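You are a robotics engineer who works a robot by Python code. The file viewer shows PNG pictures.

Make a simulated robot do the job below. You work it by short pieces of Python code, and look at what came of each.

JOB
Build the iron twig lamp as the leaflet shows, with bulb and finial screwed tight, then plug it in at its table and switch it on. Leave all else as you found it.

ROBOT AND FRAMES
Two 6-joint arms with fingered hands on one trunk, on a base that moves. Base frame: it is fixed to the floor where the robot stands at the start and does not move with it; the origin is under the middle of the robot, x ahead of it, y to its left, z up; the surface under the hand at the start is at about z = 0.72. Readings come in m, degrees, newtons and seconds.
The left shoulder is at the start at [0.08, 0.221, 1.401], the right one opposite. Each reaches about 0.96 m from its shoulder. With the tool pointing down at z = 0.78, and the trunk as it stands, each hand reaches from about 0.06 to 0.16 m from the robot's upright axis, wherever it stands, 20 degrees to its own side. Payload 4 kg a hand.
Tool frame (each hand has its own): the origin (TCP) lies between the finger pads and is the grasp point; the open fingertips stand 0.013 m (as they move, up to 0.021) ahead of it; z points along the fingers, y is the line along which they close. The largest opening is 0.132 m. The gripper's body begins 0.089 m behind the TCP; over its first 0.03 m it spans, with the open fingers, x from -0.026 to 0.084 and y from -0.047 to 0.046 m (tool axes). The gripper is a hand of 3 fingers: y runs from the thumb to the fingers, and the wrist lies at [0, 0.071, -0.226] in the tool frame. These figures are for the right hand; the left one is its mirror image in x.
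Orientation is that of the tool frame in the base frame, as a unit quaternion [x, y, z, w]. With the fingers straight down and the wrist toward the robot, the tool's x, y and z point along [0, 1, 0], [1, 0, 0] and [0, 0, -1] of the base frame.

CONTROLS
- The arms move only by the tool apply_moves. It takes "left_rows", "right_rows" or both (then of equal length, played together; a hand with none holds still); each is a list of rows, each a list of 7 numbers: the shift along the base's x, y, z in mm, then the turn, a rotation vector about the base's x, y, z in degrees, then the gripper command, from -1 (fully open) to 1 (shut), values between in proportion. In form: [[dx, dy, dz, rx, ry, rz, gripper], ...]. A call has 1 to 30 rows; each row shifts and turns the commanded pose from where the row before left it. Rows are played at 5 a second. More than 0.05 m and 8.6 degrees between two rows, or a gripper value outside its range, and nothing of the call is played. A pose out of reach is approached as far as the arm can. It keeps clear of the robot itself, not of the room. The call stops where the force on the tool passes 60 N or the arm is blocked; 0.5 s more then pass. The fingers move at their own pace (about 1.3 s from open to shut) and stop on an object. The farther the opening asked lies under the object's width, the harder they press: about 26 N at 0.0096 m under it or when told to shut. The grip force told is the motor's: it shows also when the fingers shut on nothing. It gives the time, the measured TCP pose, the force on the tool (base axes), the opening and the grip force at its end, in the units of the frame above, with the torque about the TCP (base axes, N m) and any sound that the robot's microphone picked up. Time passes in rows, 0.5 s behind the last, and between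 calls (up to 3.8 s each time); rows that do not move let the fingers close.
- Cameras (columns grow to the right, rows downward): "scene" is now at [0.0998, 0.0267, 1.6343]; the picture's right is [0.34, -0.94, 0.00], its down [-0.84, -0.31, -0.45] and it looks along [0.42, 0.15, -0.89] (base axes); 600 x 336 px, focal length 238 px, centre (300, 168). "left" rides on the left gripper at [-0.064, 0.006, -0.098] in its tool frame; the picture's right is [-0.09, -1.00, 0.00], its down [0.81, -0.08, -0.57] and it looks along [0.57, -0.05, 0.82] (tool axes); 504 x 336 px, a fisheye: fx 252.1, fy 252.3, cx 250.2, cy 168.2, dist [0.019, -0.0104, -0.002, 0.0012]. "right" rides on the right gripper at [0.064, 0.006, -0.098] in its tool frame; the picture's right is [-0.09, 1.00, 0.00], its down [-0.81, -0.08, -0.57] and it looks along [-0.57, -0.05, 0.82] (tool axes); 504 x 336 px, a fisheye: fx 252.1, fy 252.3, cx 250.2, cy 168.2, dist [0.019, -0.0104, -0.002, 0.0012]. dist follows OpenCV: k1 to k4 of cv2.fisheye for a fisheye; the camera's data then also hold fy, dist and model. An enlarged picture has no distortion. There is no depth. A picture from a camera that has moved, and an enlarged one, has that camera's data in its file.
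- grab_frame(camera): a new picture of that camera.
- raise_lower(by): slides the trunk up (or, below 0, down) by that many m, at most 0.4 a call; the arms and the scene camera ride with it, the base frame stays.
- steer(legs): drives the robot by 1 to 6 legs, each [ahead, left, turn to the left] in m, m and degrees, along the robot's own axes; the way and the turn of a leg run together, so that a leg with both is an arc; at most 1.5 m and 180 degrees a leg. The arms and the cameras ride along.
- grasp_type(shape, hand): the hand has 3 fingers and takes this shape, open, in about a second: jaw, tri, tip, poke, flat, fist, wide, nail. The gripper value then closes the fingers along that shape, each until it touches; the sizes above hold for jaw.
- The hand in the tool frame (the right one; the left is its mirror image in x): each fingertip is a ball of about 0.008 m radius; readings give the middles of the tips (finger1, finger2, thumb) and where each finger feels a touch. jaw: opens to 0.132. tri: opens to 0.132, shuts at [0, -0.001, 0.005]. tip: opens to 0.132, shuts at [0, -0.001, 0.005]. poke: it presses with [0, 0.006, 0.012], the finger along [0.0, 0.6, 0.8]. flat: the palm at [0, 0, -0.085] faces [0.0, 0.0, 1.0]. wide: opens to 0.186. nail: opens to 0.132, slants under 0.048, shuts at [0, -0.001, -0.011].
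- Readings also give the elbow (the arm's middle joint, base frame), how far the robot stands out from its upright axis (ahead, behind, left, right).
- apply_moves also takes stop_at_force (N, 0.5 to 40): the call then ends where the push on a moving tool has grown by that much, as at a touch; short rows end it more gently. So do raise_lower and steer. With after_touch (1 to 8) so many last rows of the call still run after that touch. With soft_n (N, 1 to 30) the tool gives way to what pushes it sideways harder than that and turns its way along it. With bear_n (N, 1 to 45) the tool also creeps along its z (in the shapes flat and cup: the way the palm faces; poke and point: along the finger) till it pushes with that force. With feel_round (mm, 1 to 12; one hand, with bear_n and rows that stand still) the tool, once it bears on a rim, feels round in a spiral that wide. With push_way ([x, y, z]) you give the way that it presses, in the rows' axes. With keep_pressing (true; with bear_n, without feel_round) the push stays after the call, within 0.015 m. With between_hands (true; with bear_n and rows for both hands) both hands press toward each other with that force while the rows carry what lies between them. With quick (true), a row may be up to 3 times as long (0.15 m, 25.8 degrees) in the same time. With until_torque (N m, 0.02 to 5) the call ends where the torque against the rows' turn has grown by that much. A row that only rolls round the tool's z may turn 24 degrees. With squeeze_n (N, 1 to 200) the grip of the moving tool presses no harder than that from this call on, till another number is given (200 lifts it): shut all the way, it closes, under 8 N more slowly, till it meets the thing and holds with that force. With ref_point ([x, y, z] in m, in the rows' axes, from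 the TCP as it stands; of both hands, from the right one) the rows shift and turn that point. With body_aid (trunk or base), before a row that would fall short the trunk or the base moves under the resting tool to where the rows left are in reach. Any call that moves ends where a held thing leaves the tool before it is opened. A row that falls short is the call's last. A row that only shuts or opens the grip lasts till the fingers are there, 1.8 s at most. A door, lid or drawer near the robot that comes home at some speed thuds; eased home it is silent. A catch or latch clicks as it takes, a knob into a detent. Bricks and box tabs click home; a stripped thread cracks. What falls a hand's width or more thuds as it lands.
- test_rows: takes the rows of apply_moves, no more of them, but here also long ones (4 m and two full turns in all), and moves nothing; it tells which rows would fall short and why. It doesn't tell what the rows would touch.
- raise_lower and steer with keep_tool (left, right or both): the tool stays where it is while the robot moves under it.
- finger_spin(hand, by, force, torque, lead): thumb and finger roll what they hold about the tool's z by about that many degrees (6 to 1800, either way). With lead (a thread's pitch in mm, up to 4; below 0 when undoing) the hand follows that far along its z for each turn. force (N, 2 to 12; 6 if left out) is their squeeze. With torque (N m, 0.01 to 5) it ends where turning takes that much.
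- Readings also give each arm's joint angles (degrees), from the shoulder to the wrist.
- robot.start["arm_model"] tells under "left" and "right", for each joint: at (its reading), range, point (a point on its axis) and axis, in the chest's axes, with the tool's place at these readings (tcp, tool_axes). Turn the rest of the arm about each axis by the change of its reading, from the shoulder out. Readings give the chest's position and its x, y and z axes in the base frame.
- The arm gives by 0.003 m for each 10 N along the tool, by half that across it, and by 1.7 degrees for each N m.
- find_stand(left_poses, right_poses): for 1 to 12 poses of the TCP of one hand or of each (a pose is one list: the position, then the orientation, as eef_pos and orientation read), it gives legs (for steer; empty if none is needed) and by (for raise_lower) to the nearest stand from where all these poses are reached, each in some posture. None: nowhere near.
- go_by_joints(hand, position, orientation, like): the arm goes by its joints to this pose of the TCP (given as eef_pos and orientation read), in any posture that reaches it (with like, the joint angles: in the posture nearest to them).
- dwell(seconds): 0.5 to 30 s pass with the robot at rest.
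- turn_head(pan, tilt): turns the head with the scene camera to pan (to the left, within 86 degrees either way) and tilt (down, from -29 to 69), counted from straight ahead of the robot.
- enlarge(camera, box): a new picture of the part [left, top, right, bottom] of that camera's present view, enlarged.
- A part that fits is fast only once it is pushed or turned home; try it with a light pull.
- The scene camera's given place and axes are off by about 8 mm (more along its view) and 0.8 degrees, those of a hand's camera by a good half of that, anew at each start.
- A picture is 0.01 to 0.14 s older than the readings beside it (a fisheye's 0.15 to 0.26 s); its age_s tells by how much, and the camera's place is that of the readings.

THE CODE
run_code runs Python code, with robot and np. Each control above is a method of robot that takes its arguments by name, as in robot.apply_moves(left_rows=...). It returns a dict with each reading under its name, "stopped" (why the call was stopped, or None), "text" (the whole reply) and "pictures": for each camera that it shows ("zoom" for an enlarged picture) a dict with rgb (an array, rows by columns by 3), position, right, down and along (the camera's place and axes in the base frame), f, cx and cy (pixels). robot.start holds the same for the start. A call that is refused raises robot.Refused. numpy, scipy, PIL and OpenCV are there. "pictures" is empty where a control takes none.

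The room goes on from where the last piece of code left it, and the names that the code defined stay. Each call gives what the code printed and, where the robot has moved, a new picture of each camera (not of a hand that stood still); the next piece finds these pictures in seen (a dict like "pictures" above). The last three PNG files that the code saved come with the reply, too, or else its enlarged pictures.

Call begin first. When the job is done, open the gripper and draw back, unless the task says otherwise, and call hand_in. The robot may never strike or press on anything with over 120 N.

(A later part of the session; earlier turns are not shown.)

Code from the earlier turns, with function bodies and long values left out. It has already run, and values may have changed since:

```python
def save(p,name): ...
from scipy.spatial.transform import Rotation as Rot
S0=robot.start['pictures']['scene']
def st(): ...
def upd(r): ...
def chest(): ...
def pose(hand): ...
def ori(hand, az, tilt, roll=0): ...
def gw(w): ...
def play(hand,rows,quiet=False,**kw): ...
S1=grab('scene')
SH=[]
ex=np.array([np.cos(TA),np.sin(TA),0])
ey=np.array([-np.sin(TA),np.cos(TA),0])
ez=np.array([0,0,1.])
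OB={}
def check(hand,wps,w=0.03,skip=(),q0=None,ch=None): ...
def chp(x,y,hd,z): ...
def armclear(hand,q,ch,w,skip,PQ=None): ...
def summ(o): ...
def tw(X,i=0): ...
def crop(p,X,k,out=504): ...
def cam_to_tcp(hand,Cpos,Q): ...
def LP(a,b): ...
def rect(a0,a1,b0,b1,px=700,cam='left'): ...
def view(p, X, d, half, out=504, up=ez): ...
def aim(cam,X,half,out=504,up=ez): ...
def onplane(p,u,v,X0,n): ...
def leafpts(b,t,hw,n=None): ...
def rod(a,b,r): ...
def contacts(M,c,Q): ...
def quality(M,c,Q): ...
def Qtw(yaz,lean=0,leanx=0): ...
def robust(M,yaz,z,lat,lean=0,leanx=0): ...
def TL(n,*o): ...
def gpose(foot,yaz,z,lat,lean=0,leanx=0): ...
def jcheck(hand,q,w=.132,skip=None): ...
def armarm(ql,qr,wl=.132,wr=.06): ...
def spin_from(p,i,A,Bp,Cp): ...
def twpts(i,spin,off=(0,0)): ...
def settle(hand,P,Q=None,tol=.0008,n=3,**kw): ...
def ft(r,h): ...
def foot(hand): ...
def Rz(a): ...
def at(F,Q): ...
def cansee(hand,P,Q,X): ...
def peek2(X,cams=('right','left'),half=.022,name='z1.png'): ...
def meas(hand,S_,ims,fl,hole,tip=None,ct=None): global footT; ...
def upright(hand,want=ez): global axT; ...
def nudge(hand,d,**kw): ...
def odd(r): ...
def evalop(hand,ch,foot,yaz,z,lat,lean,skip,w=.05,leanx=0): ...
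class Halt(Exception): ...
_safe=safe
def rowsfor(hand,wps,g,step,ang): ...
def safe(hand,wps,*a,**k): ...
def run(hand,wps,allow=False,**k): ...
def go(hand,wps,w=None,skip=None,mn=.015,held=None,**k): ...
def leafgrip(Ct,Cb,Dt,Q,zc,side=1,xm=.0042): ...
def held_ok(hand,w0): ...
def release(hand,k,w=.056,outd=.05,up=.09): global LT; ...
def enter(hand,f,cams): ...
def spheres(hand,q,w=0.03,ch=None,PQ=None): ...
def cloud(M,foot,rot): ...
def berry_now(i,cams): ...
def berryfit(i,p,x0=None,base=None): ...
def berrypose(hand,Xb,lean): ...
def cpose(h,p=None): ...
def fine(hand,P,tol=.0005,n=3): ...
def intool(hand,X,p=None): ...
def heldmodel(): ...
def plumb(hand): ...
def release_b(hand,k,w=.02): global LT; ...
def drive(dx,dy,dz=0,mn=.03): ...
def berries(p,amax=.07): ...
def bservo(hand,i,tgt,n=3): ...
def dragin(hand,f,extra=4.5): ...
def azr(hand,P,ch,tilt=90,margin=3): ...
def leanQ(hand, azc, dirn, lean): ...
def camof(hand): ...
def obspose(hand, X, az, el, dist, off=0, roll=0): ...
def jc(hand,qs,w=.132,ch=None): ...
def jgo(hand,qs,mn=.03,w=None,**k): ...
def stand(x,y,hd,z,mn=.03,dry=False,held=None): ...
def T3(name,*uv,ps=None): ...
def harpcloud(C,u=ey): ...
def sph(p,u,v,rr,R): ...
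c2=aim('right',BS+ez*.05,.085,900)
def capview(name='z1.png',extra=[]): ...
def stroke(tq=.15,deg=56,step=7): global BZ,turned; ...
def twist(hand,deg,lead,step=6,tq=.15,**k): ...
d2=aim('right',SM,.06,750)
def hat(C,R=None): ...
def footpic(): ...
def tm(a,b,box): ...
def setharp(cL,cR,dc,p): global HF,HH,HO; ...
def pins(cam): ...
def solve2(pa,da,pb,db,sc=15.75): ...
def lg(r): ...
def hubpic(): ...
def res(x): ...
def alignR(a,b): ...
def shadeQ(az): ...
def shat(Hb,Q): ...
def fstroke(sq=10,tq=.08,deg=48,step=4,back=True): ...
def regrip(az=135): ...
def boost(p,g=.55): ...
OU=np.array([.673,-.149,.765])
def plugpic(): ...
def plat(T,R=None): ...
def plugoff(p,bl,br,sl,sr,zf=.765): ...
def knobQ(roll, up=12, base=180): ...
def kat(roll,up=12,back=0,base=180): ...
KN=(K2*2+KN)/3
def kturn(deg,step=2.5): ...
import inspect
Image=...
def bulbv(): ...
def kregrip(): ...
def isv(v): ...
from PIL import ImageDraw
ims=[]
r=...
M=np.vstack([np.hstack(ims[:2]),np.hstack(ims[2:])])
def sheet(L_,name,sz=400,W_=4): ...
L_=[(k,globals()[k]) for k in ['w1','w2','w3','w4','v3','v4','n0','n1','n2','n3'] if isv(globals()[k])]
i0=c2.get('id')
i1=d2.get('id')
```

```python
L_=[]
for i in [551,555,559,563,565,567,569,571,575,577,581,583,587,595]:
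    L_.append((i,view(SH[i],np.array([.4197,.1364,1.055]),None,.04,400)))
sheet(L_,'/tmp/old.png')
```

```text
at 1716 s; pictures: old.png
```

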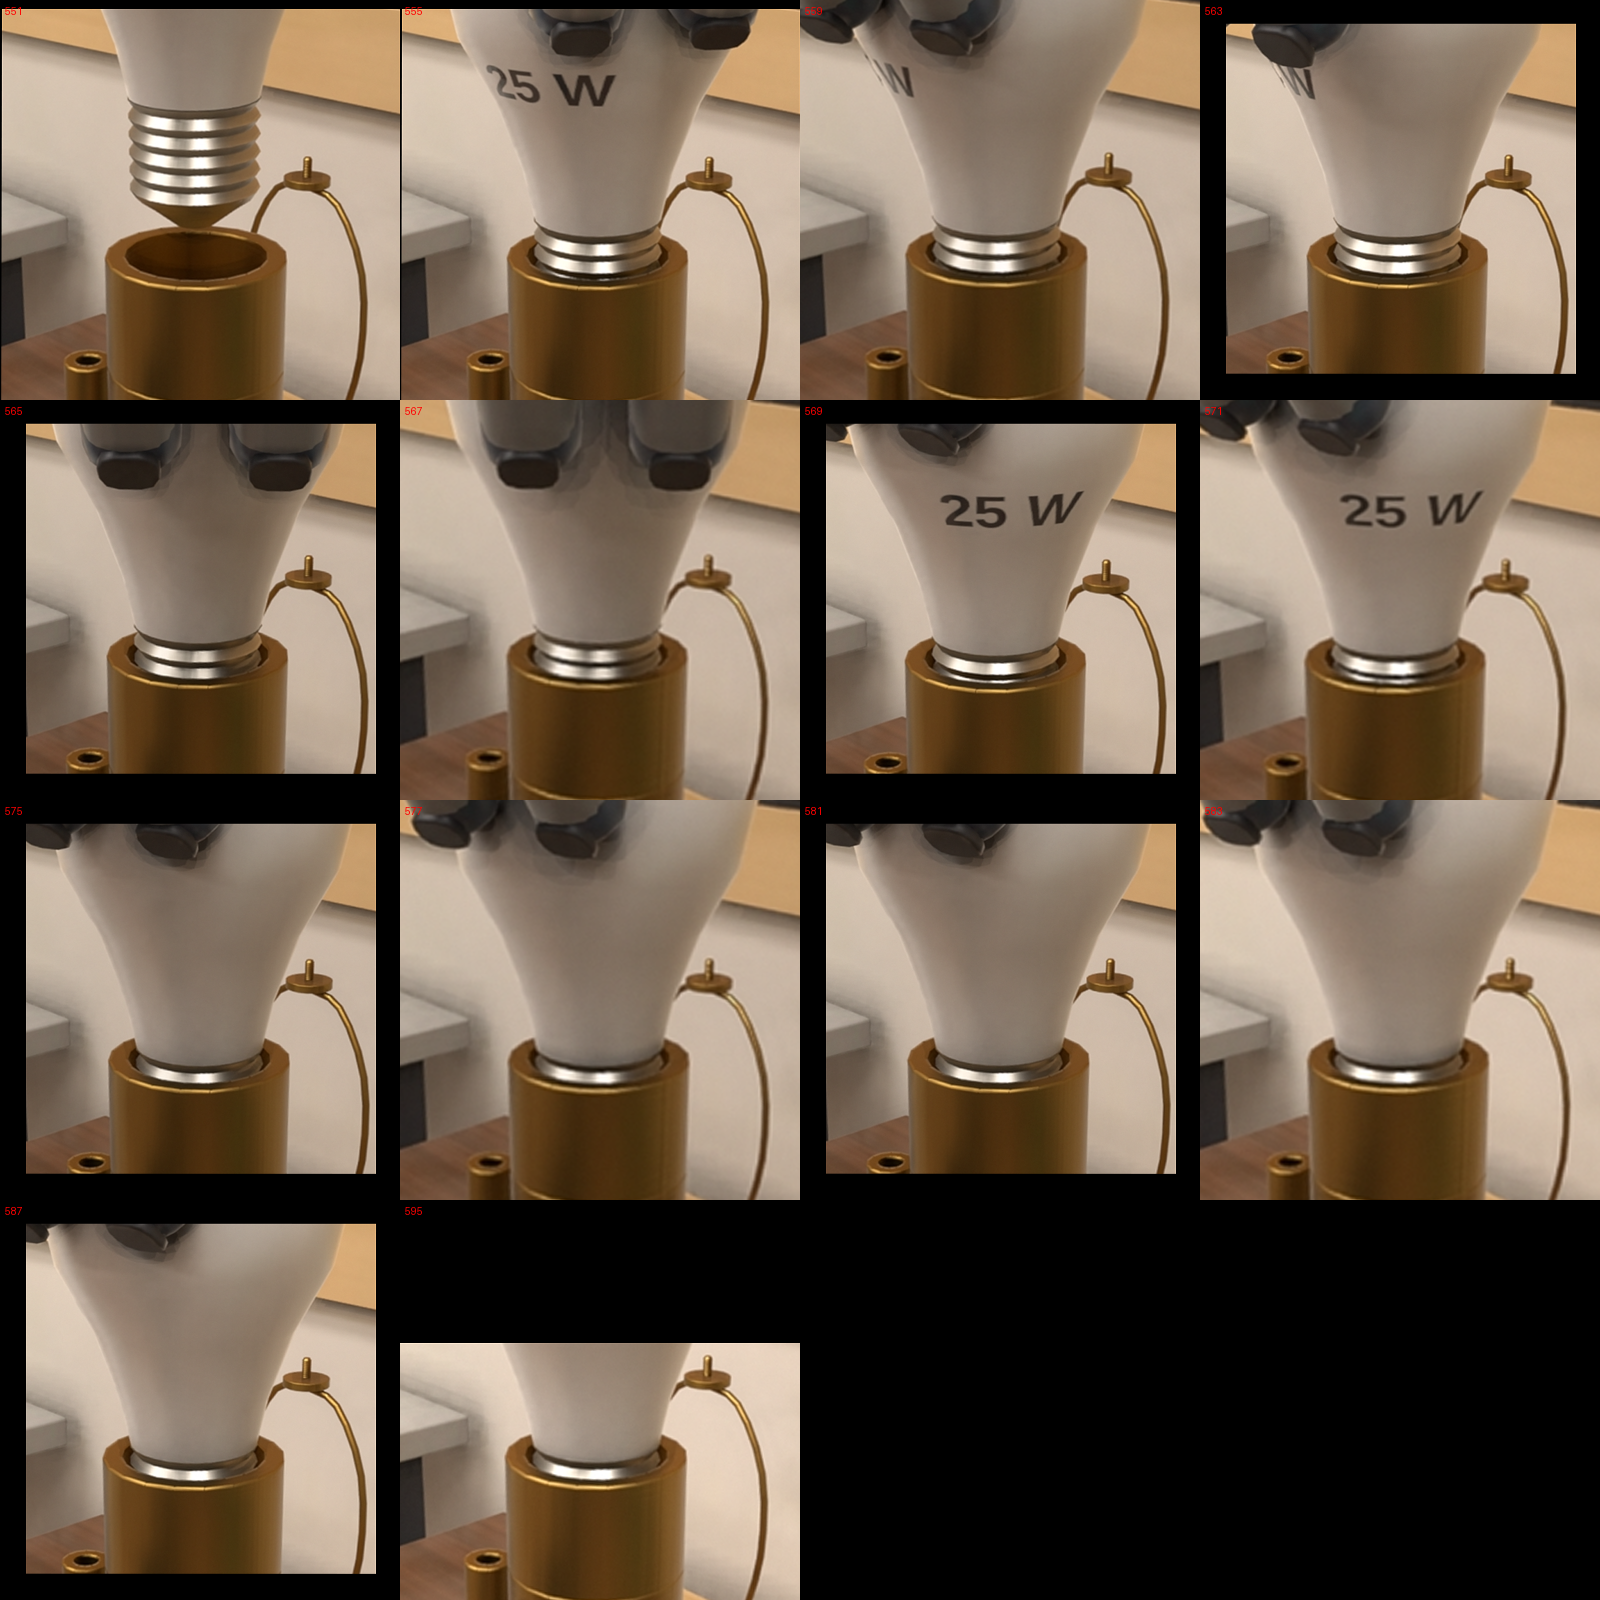

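```python
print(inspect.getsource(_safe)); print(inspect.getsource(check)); print(OB.keys())
print(pose('right'))
Pq=obspose('right',OU,-7,12,.20,off=0);print(Pq[0])
Pq=obspose('right',OU,20,15,.22,off=-10);print(Pq[0])
for s_ in [S0,S1]:
    print(type(s_), s_['rgb'].shape if isv(s_) else '')
sheet([('S0',S0),('S1',S1)],'/tmp/old.png',900,2)
```

```text
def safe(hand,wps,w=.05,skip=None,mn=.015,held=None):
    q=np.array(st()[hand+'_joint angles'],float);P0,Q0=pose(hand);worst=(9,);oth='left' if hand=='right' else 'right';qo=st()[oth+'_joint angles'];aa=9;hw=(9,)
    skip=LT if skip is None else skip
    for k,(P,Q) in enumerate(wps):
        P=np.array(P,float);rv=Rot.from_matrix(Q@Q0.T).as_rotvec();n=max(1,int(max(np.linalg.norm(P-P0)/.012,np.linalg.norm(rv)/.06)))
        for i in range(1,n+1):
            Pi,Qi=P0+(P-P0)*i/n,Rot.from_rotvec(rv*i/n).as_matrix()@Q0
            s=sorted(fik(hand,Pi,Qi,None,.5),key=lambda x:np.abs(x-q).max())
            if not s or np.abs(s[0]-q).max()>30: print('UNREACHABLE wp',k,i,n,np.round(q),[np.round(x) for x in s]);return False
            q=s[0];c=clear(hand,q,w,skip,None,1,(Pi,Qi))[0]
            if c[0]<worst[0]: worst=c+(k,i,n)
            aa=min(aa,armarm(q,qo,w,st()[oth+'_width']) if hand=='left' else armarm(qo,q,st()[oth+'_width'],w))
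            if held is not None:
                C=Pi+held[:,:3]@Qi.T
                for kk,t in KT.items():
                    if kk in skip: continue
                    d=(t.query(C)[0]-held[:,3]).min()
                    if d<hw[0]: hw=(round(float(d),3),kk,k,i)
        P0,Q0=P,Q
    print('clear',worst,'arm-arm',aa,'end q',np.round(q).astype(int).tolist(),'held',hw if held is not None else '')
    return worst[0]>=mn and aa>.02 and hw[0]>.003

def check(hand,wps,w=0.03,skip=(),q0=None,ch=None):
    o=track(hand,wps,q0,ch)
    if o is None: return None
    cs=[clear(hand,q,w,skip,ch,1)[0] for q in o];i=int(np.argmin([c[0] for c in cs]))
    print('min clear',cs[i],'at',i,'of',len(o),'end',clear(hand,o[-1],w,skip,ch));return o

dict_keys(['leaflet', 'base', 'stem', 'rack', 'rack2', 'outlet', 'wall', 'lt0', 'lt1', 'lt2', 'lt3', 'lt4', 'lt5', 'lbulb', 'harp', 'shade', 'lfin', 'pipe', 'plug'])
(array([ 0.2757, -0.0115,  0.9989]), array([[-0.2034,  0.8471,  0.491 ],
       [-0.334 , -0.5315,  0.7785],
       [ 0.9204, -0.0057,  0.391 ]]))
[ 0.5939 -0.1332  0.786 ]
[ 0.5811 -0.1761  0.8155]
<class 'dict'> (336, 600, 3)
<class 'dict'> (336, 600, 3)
at 1716 s; pictures: old.png
```

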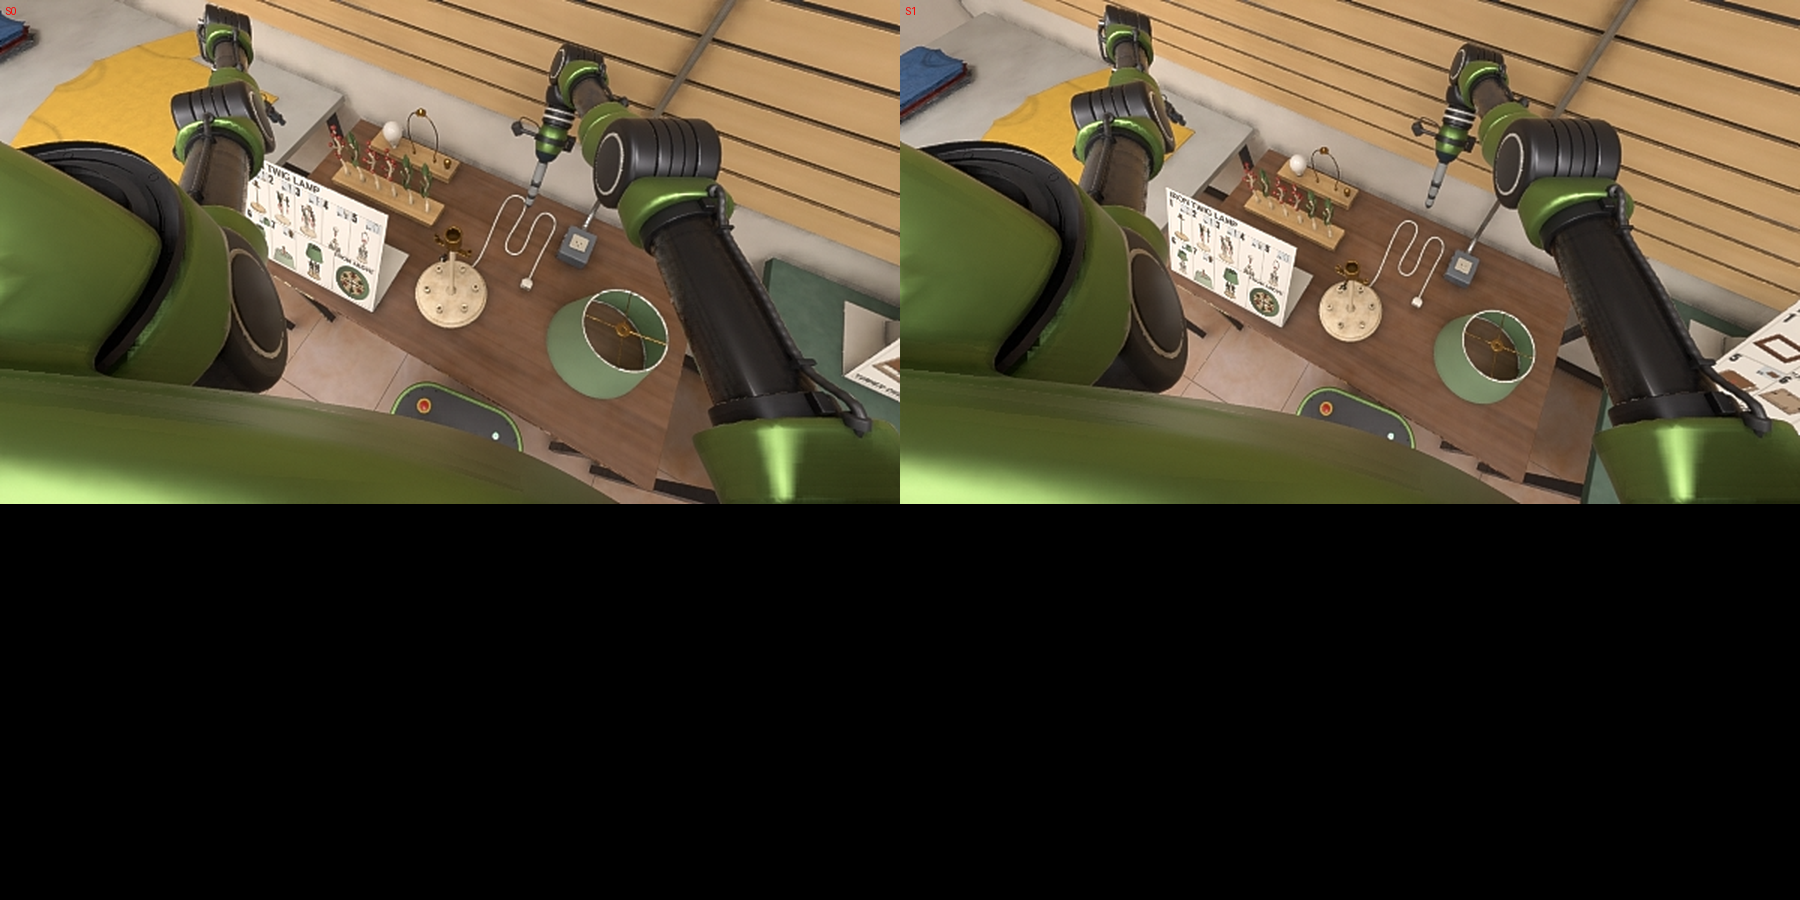

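```python
import cv2
def face(p,half=.011,n=300,C=None):
    C=KN-ex*.004 if C is None else C
    g=np.linspace(-half,half,n);U,V=np.meshgrid(g,g)
    X=C+U[...,None]*(-ey)+V[...,None]*(-ez)
    d=X-p['position'];zc=d@p['along']
    u=p['cx']+p['f']*(d@p['right'])/zc;v=p['cy']+p['f']*(d@p['down'])/zc
    return {'rgb':np.clip(cv2.remap(p['rgb'],u.astype('f4'),v.astype('f4'),cv2.INTER_CUBIC).astype(float)*1.5,0,255).astype('u1')}
L_=[]
for i in range(len(SH)-50,len(SH)):
    p=SH[i]
    if p['cam']=='left' and 'dist' not in p and p['rgb'].shape[0]==504 and np.linalg.norm(p['tool']['left'][0]-KN)<.06:
        Q_=p['tool']['left'][1];rl=Rot.from_matrix(Q_@knobQ(0,17).T).as_rotvec(degrees=True)@ex
        L_.append((f"{i} roll {rl:.0f}",face(p)))
print(len(L_))
sheet(L_[-30:],'/tmp/old.png',300,6)
```

```text
26
at 1716 s; pictures: old.png
```

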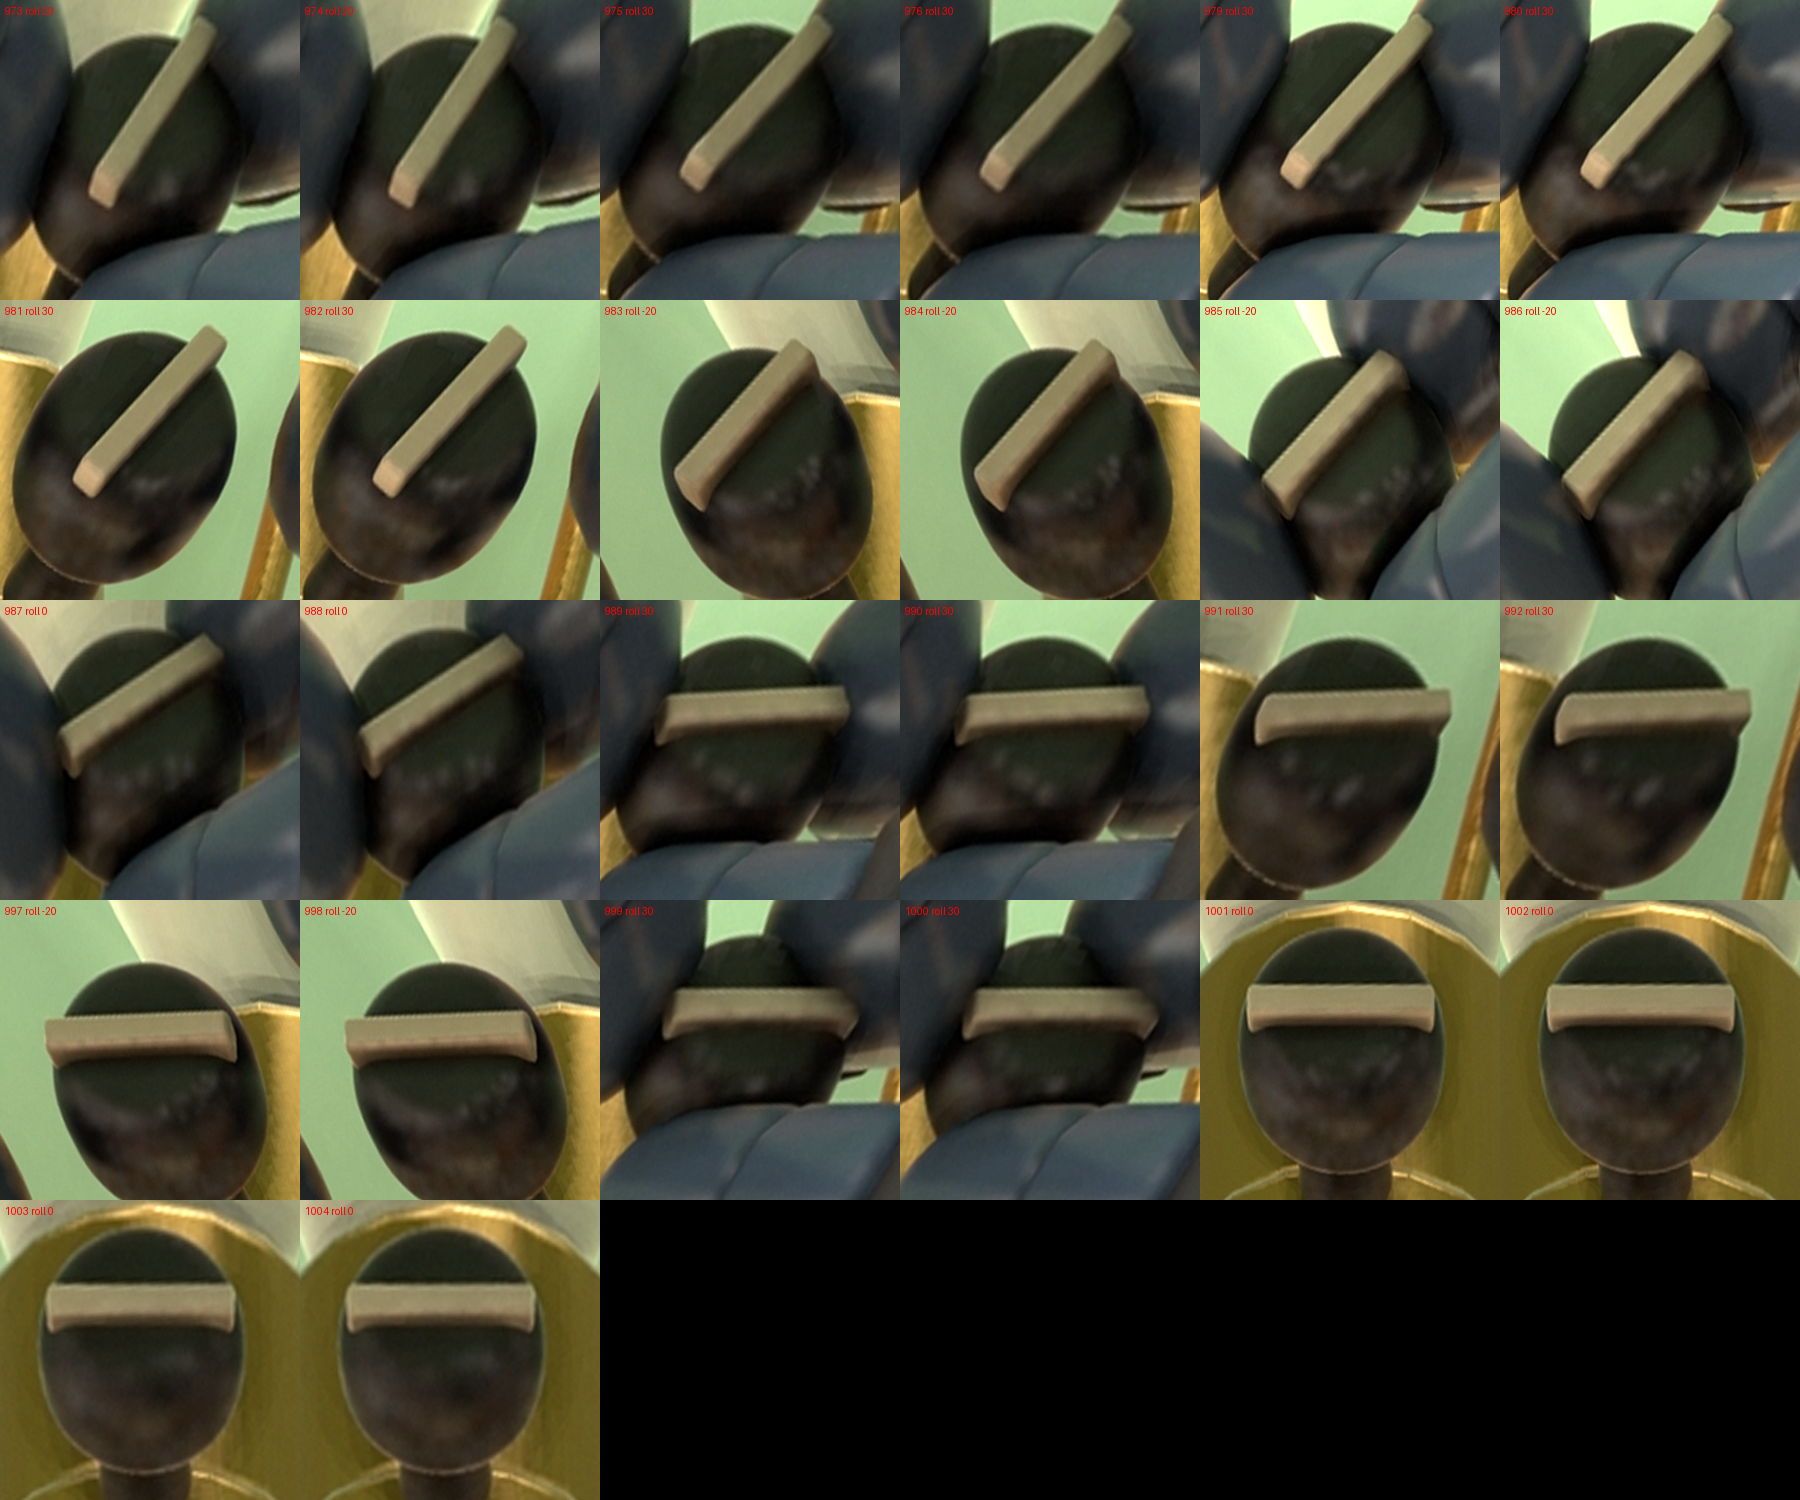

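```python
r=go('right',[(np.array([.30,-.18,.99]),ori('right',35,-15))],w=.13,skip=[],mn=.012)
r=play('right',[[0,0,0,0,0,0,gw(.06)]]*4)
for az,el,dist,off in [(0,12,.36,27),(10,12,.36,27),(15,14,.30,28),(20,12,.33,30)]:
    Pq=obspose('right',OU,az,el,dist,off=off);print(az,Pq[0].round(3));safe('right',[Pq],.06,[],.012)
```

```text
clear (0.091, 'shade', 'tip', 0, 1, 14) arm-arm 0.085 end q [21, 0, 0, 88, 101, -97, -9] held 
r P [ 0.3008 -0.1801  0.9906] F [-0.2, 0.3, 0.1] T [-0.02, 0.01, 0.03] w 0.1306 g 0.1 q [22, 0, 0, 89, 101, -98, -9]
  err mm [ 0.8 -0.1  0.6] deg [ 0.02 -0.    0.22]
r P [ 0.3009 -0.1801  0.9906] F [-0.5, 0.5, -0.1] T [0.0, -0.01, -0.02] w 0.0601 g 0.2 q [22, 0, 0, 89, 101, -98, -9]
0 [ 0.414 -0.143  0.769]
clear (0.007, 'table', 'wrist', 0, 20, 20) arm-arm 0.213 end q [-2, 11, 0, 49, 119, -45, -38] held 
10 [ 0.417 -0.188  0.769]
clear (0.007, 'table', 'wrist', 0, 20, 20) arm-arm 0.244 end q [10, 16, 0, 41, 104, -64, -33] held 
15 [ 0.477 -0.195  0.762]
UNREACHABLE wp 0 22 24 [ 13.  29.   0.  24.  99. -73. -35.] []
  TEST: right hand would fall short: row 7 (row 7: the arm is stretched; short by 0.026 m and 2.0 degrees; the last pose is in reach with the trunk moved by -0.1 m; with body_aid the robot looks for a place from which the rows are in reach)
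20 [ 0.452 -0.223  0.758]
UNREACHABLE wp 0 21 23 [ 18.  30.   0.  21.  94. -80. -36.] []
  TEST: right hand would fall short: row 7 (row 7: the arm is stretched; short by 0.029 m and 3.0 degrees; the last pose is in reach with the trunk moved by -0.1 m; with body_aid the robot looks for a place from which the rows are in reach)
at 1720 s; pictures: scene, right
```

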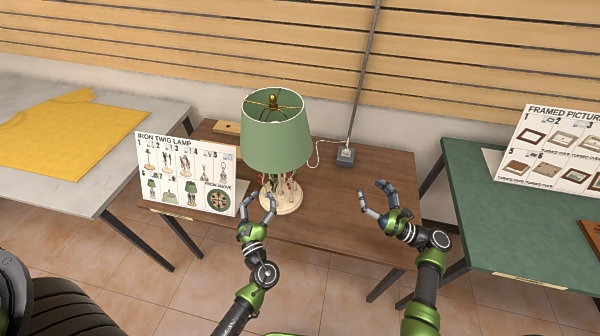

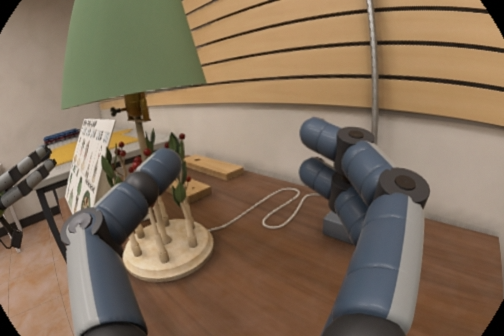

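```python
Pq=obspose('right',OU,0,14,.36,off=27)
r=go('right',[Pq],w=.06,skip=[],mn=.012,stop_at_force=5); odd(r)
a=aim('right',OU+ez*.008,.035,800)
save(a,'/tmp/a.png')
```

```text
clear (0.024, 'table', 'wrist', 0, 20, 20) arm-arm 0.216 end q [-2, 9, 0, 55, 113, -43, -30] held 
r P [ 0.4124 -0.1421  0.7773] F [0.1, -0.8, 0.0] T [-0.01, 0.04, 0.03] w 0.0601 g 0.0 q [-1, 8, 0, 57, 113, -43, -30]
  err mm [-2.1  0.9 -0.9] deg [-0.09  0.   -0.08]
at 1730 s; pictures: scene, right, a.png
```

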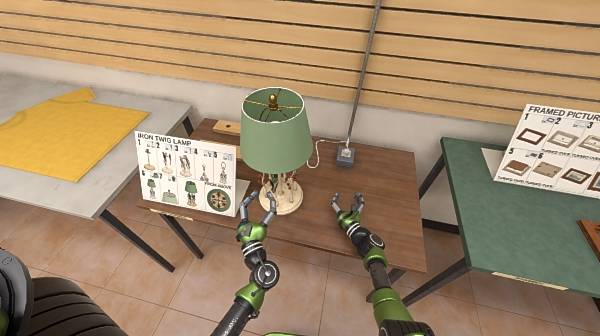

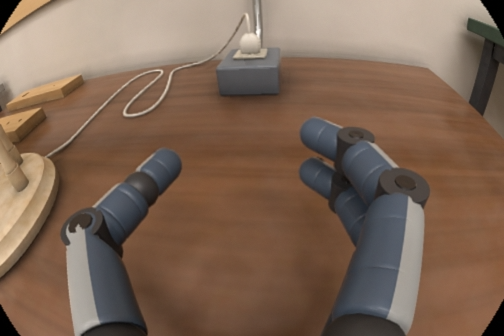

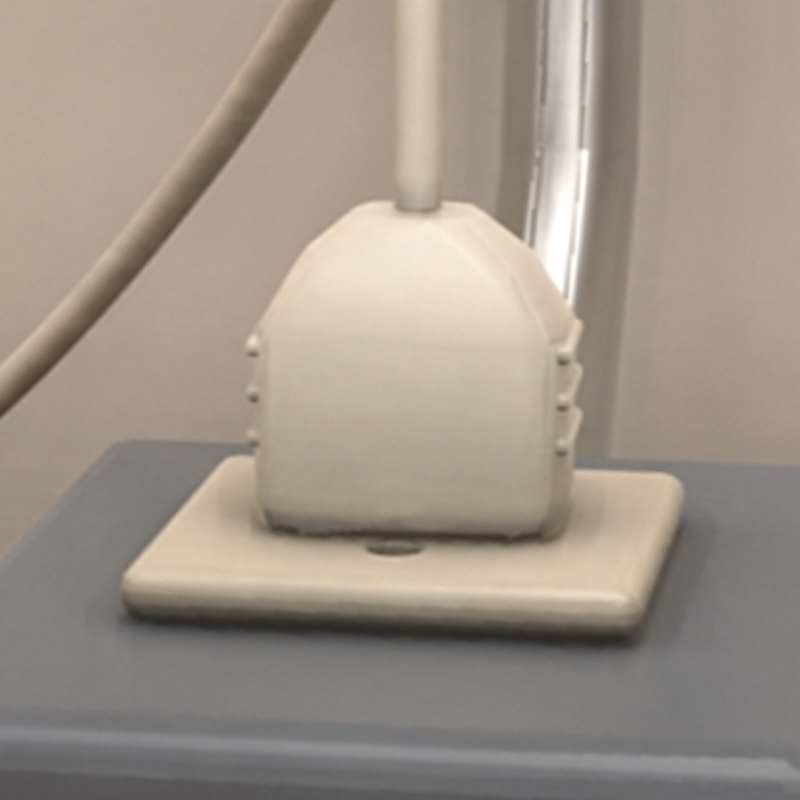

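```python
r=go('right',[(np.array([.33,-.24,.97]),ori('right',15,0))],w=.06,skip=[],mn=.012,stop_at_force=5); odd(r)
idx=[i for i,p in enumerate(SH) if p['along'][0]<-.3 and p['along'][2]>-.75]
print(idx)
if idx: sheet([(i,SH[i]) for i in idx[-9:]],'/tmp/old.png',600,3)
```

```text
clear (0.032, 'table', 'wrist', 0, 1, 19) arm-arm 0.221 end q [24, -4, 0, 100, 89, -79, 6] held 
r P [ 0.331  -0.2399  0.9717] F [-0.4, 0.7, -0.2] T [-0.02, 0.0, 0.02] w 0.0601 g 0.2 q [24, -5, 0, 101, 89, -79, 6]
  err mm [1.  0.1 1.7] deg [ 0.07  0.09 -0.14]
[220, 279, 285, 289, 295, 301, 307, 766, 772, 778, 786, 895]
at 1740 s; pictures: scene, right, old.png
```

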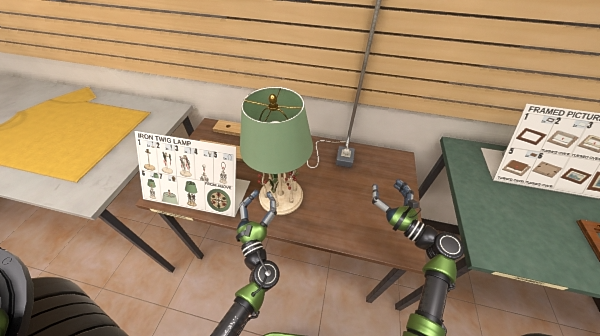

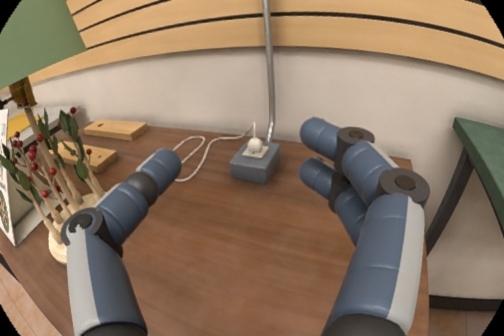

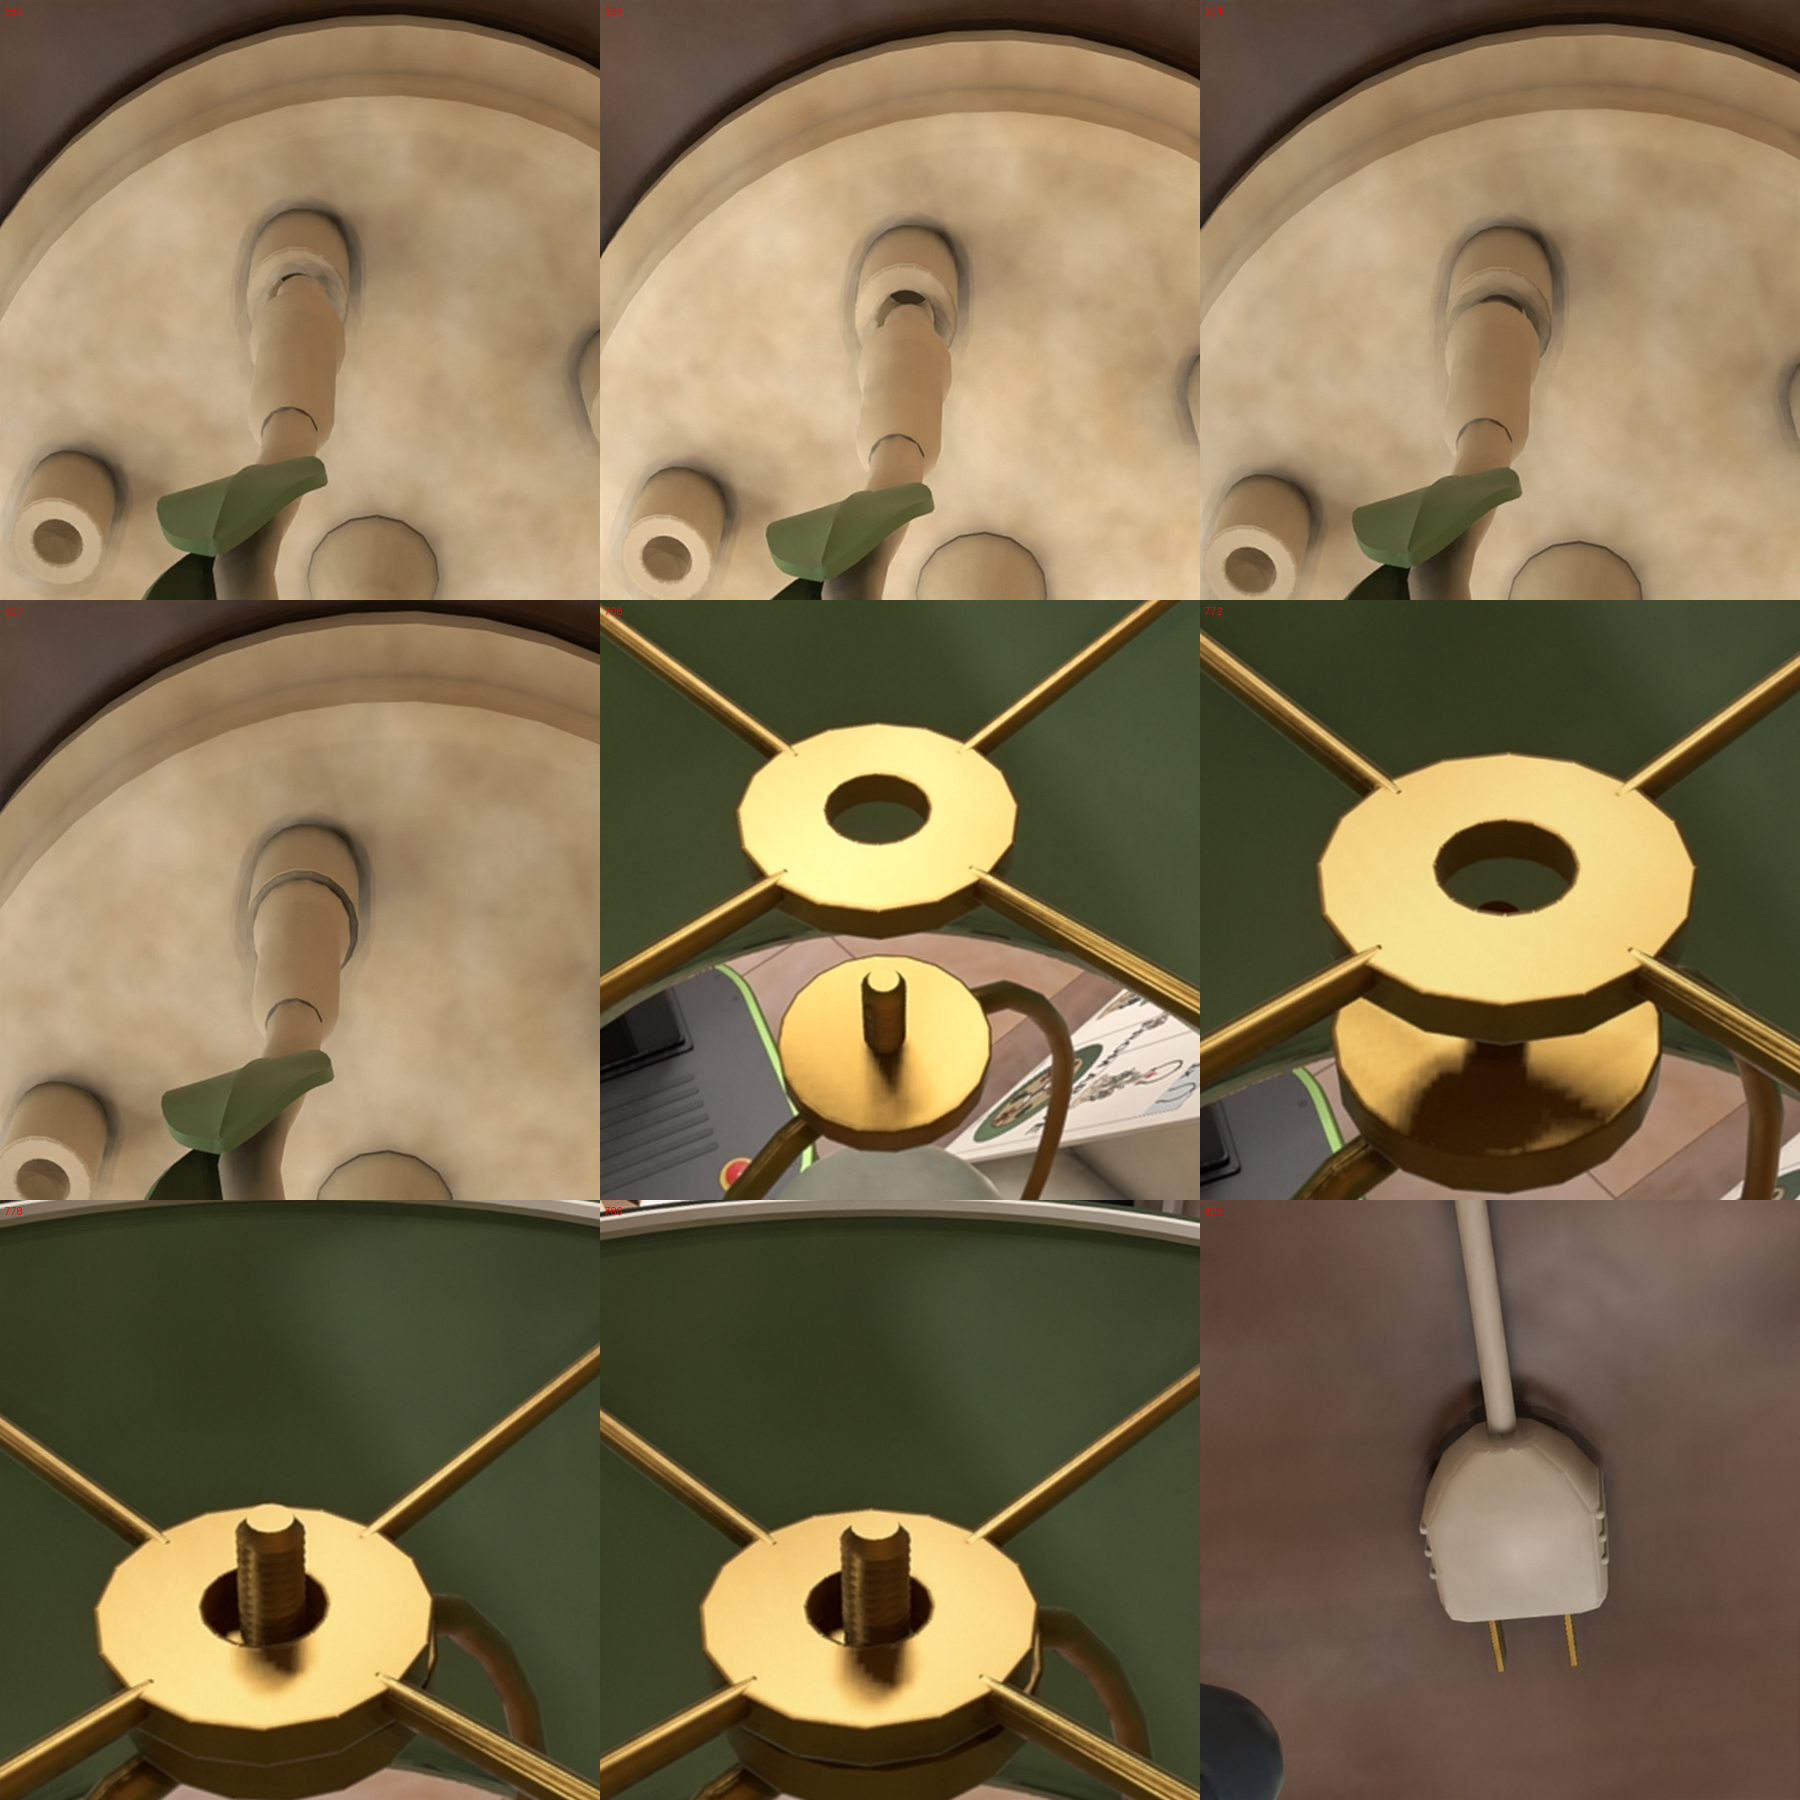

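```python
stand(-.57,0,0,chest()[0][2])
ims=[]
odd(upd(robot.steer(legs=[[0,0,50]])))
for pan,tilt in [(86,8),(86,25)]:
    r=upd(robot.turn_head(pan=pan,tilt=tilt)); ims.append(robot.grab_frame(camera='scene')['pictures']['scene']['rgb'])
odd(upd(robot.steer(legs=[[0,0,-100]])))
for pan,tilt in [(-86,8),(-86,25)]:
    r=upd(robot.turn_head(pan=pan,tilt=tilt)); ims.append(robot.grab_frame(camera='scene')['pictures']['scene']['rgb'])
odd(upd(robot.steer(legs=[[0,0,50]])))
upd(robot.turn_head(pan=0,tilt=35))
M=np.vstack([np.hstack([ims[0],ims[2]]),np.hstack([ims[1],ims[3]])])
Image.fromarray(M).resize((1800,1008),Image.LANCZOS).save('/tmp/wall.png')
print(st()['robot x, y, heading'])
```

```text
stand clear (0.061, 'shade', 'tip', 'left', 0)
   ! ['stops so far: 1', "stopped in leg 1: the robot was blocked (the scanner: something stands in the base's way); the commanded pose is now the measured one"]
[-0.4292, -0.0006, -0.3] [-0.4274, -0.0011, 1.3517]
l P [0.0925 0.161  0.9716] F [0.2, 0.3, -0.8] T [0.0, 0.01, -0.01] w 0.029 g 0.1 q [-25, -20, 0, 104, -108, -62, 26]
r P [ 0.1738 -0.2411  0.9711] F [0.1, -0.1, -0.1] T [-0.01, -0.01, 0.01] w 0.0601 g 0.1 q [24, -4, 0, 100, 89, -79, 6]
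STOPPED: stopped in leg 1: the robot was blocked (the scanner: something stands in the base's way); the commanded pose is now the measured one
   ! ['stops so far: 1']
   ! ['stops so far: 1']
   ! ['stops so far: 1']
[-0.43, 0.0004, 0.6]
at 1765 s; pictures: scene, right, left, wall.png
```

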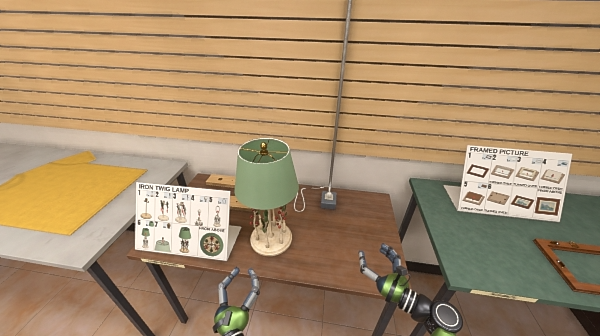

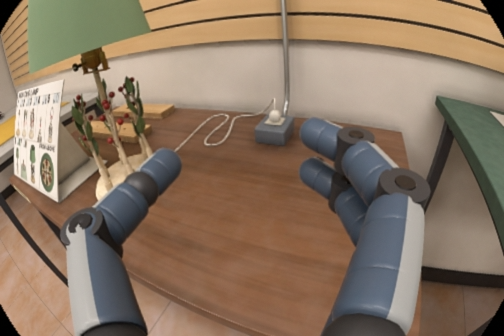

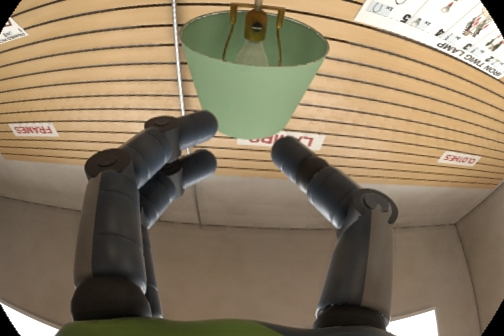

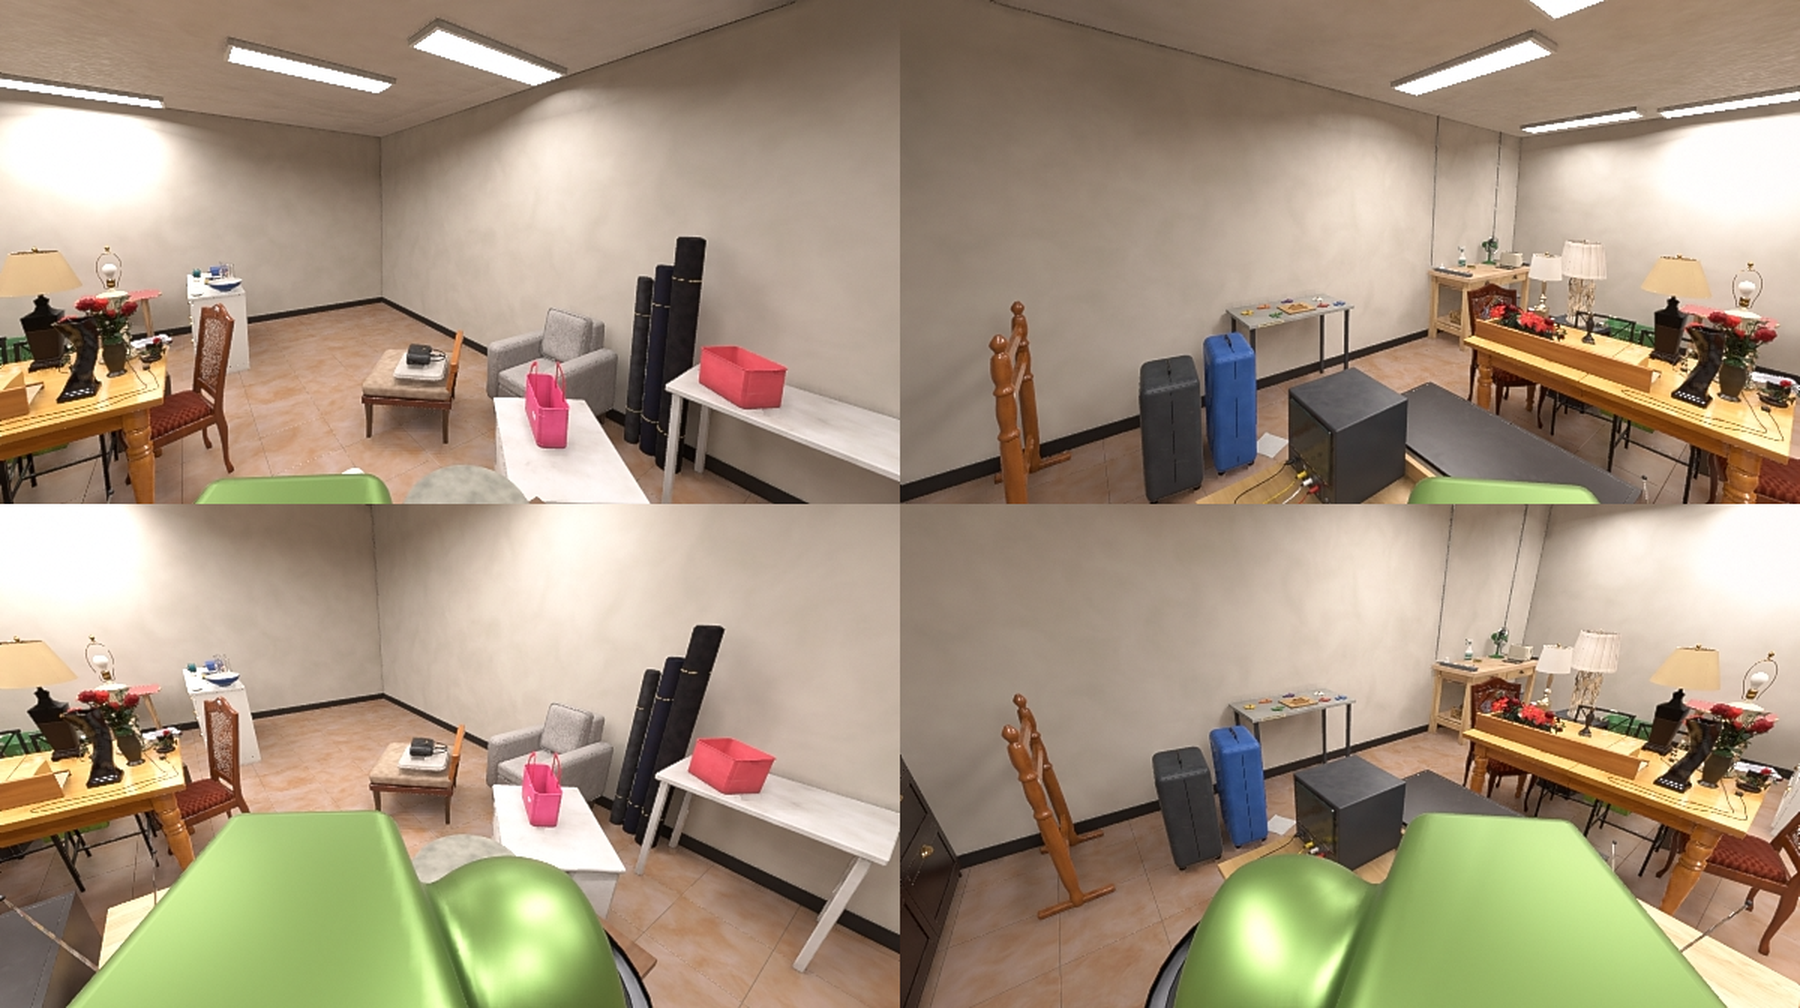

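```python
stand(-.30,0,0,chest()[0][2])
for k in ['c1','c3']:
    print(k,globals()[k]['position'].round(4),globals()[k]['along'].round(3),globals()[k]['f'])
a=view(SH[545],np.array([.4197,.1364,1.035]),None,.028,800)
b=view(SH[551],np.array([.4197,.1364,1.055]),None,.03,800)
c=view(SH[587],np.array([.4197,.1364,1.045]),None,.03,800)
d=view(SH[543],np.array([.4197,.1364,1.025]),None,.04,800)
sheet([('a',a),('b',b),('c',c),('d',d)],'/tmp/old.png',800,2)
```

```text
stand clear (0.087, 'shade', 'tip', 'left', 22)
   ! ['stops so far: 1']
[-0.3, -0.0019, 0.8] [-0.2963, -0.0003, 1.3502]
l P [0.2216 0.1686 0.9723] F [0.1, 1.2, -0.6] T [0.01, 0.01, 0.0] w 0.029 g 0.0 q [-25, -20, 0, 104, -108, -62, 26]
r P [ 0.3065 -0.2318  0.9709] F [0.2, -1.0, 0.4] T [0.02, -0.01, 0.03] w 0.0601 g 0.0 q [24, -4, 0, 101, 89, -79, 6]
c1 [0.4999 0.2385 1.2661] [-0.31  -0.396 -0.864] 1299.7828061798568
c3 [0.3665 0.1758 1.2636] [ 0.287 -0.217 -0.933] 1249.664619056809
at 1767 s; pictures: scene, right, left, old.png
```

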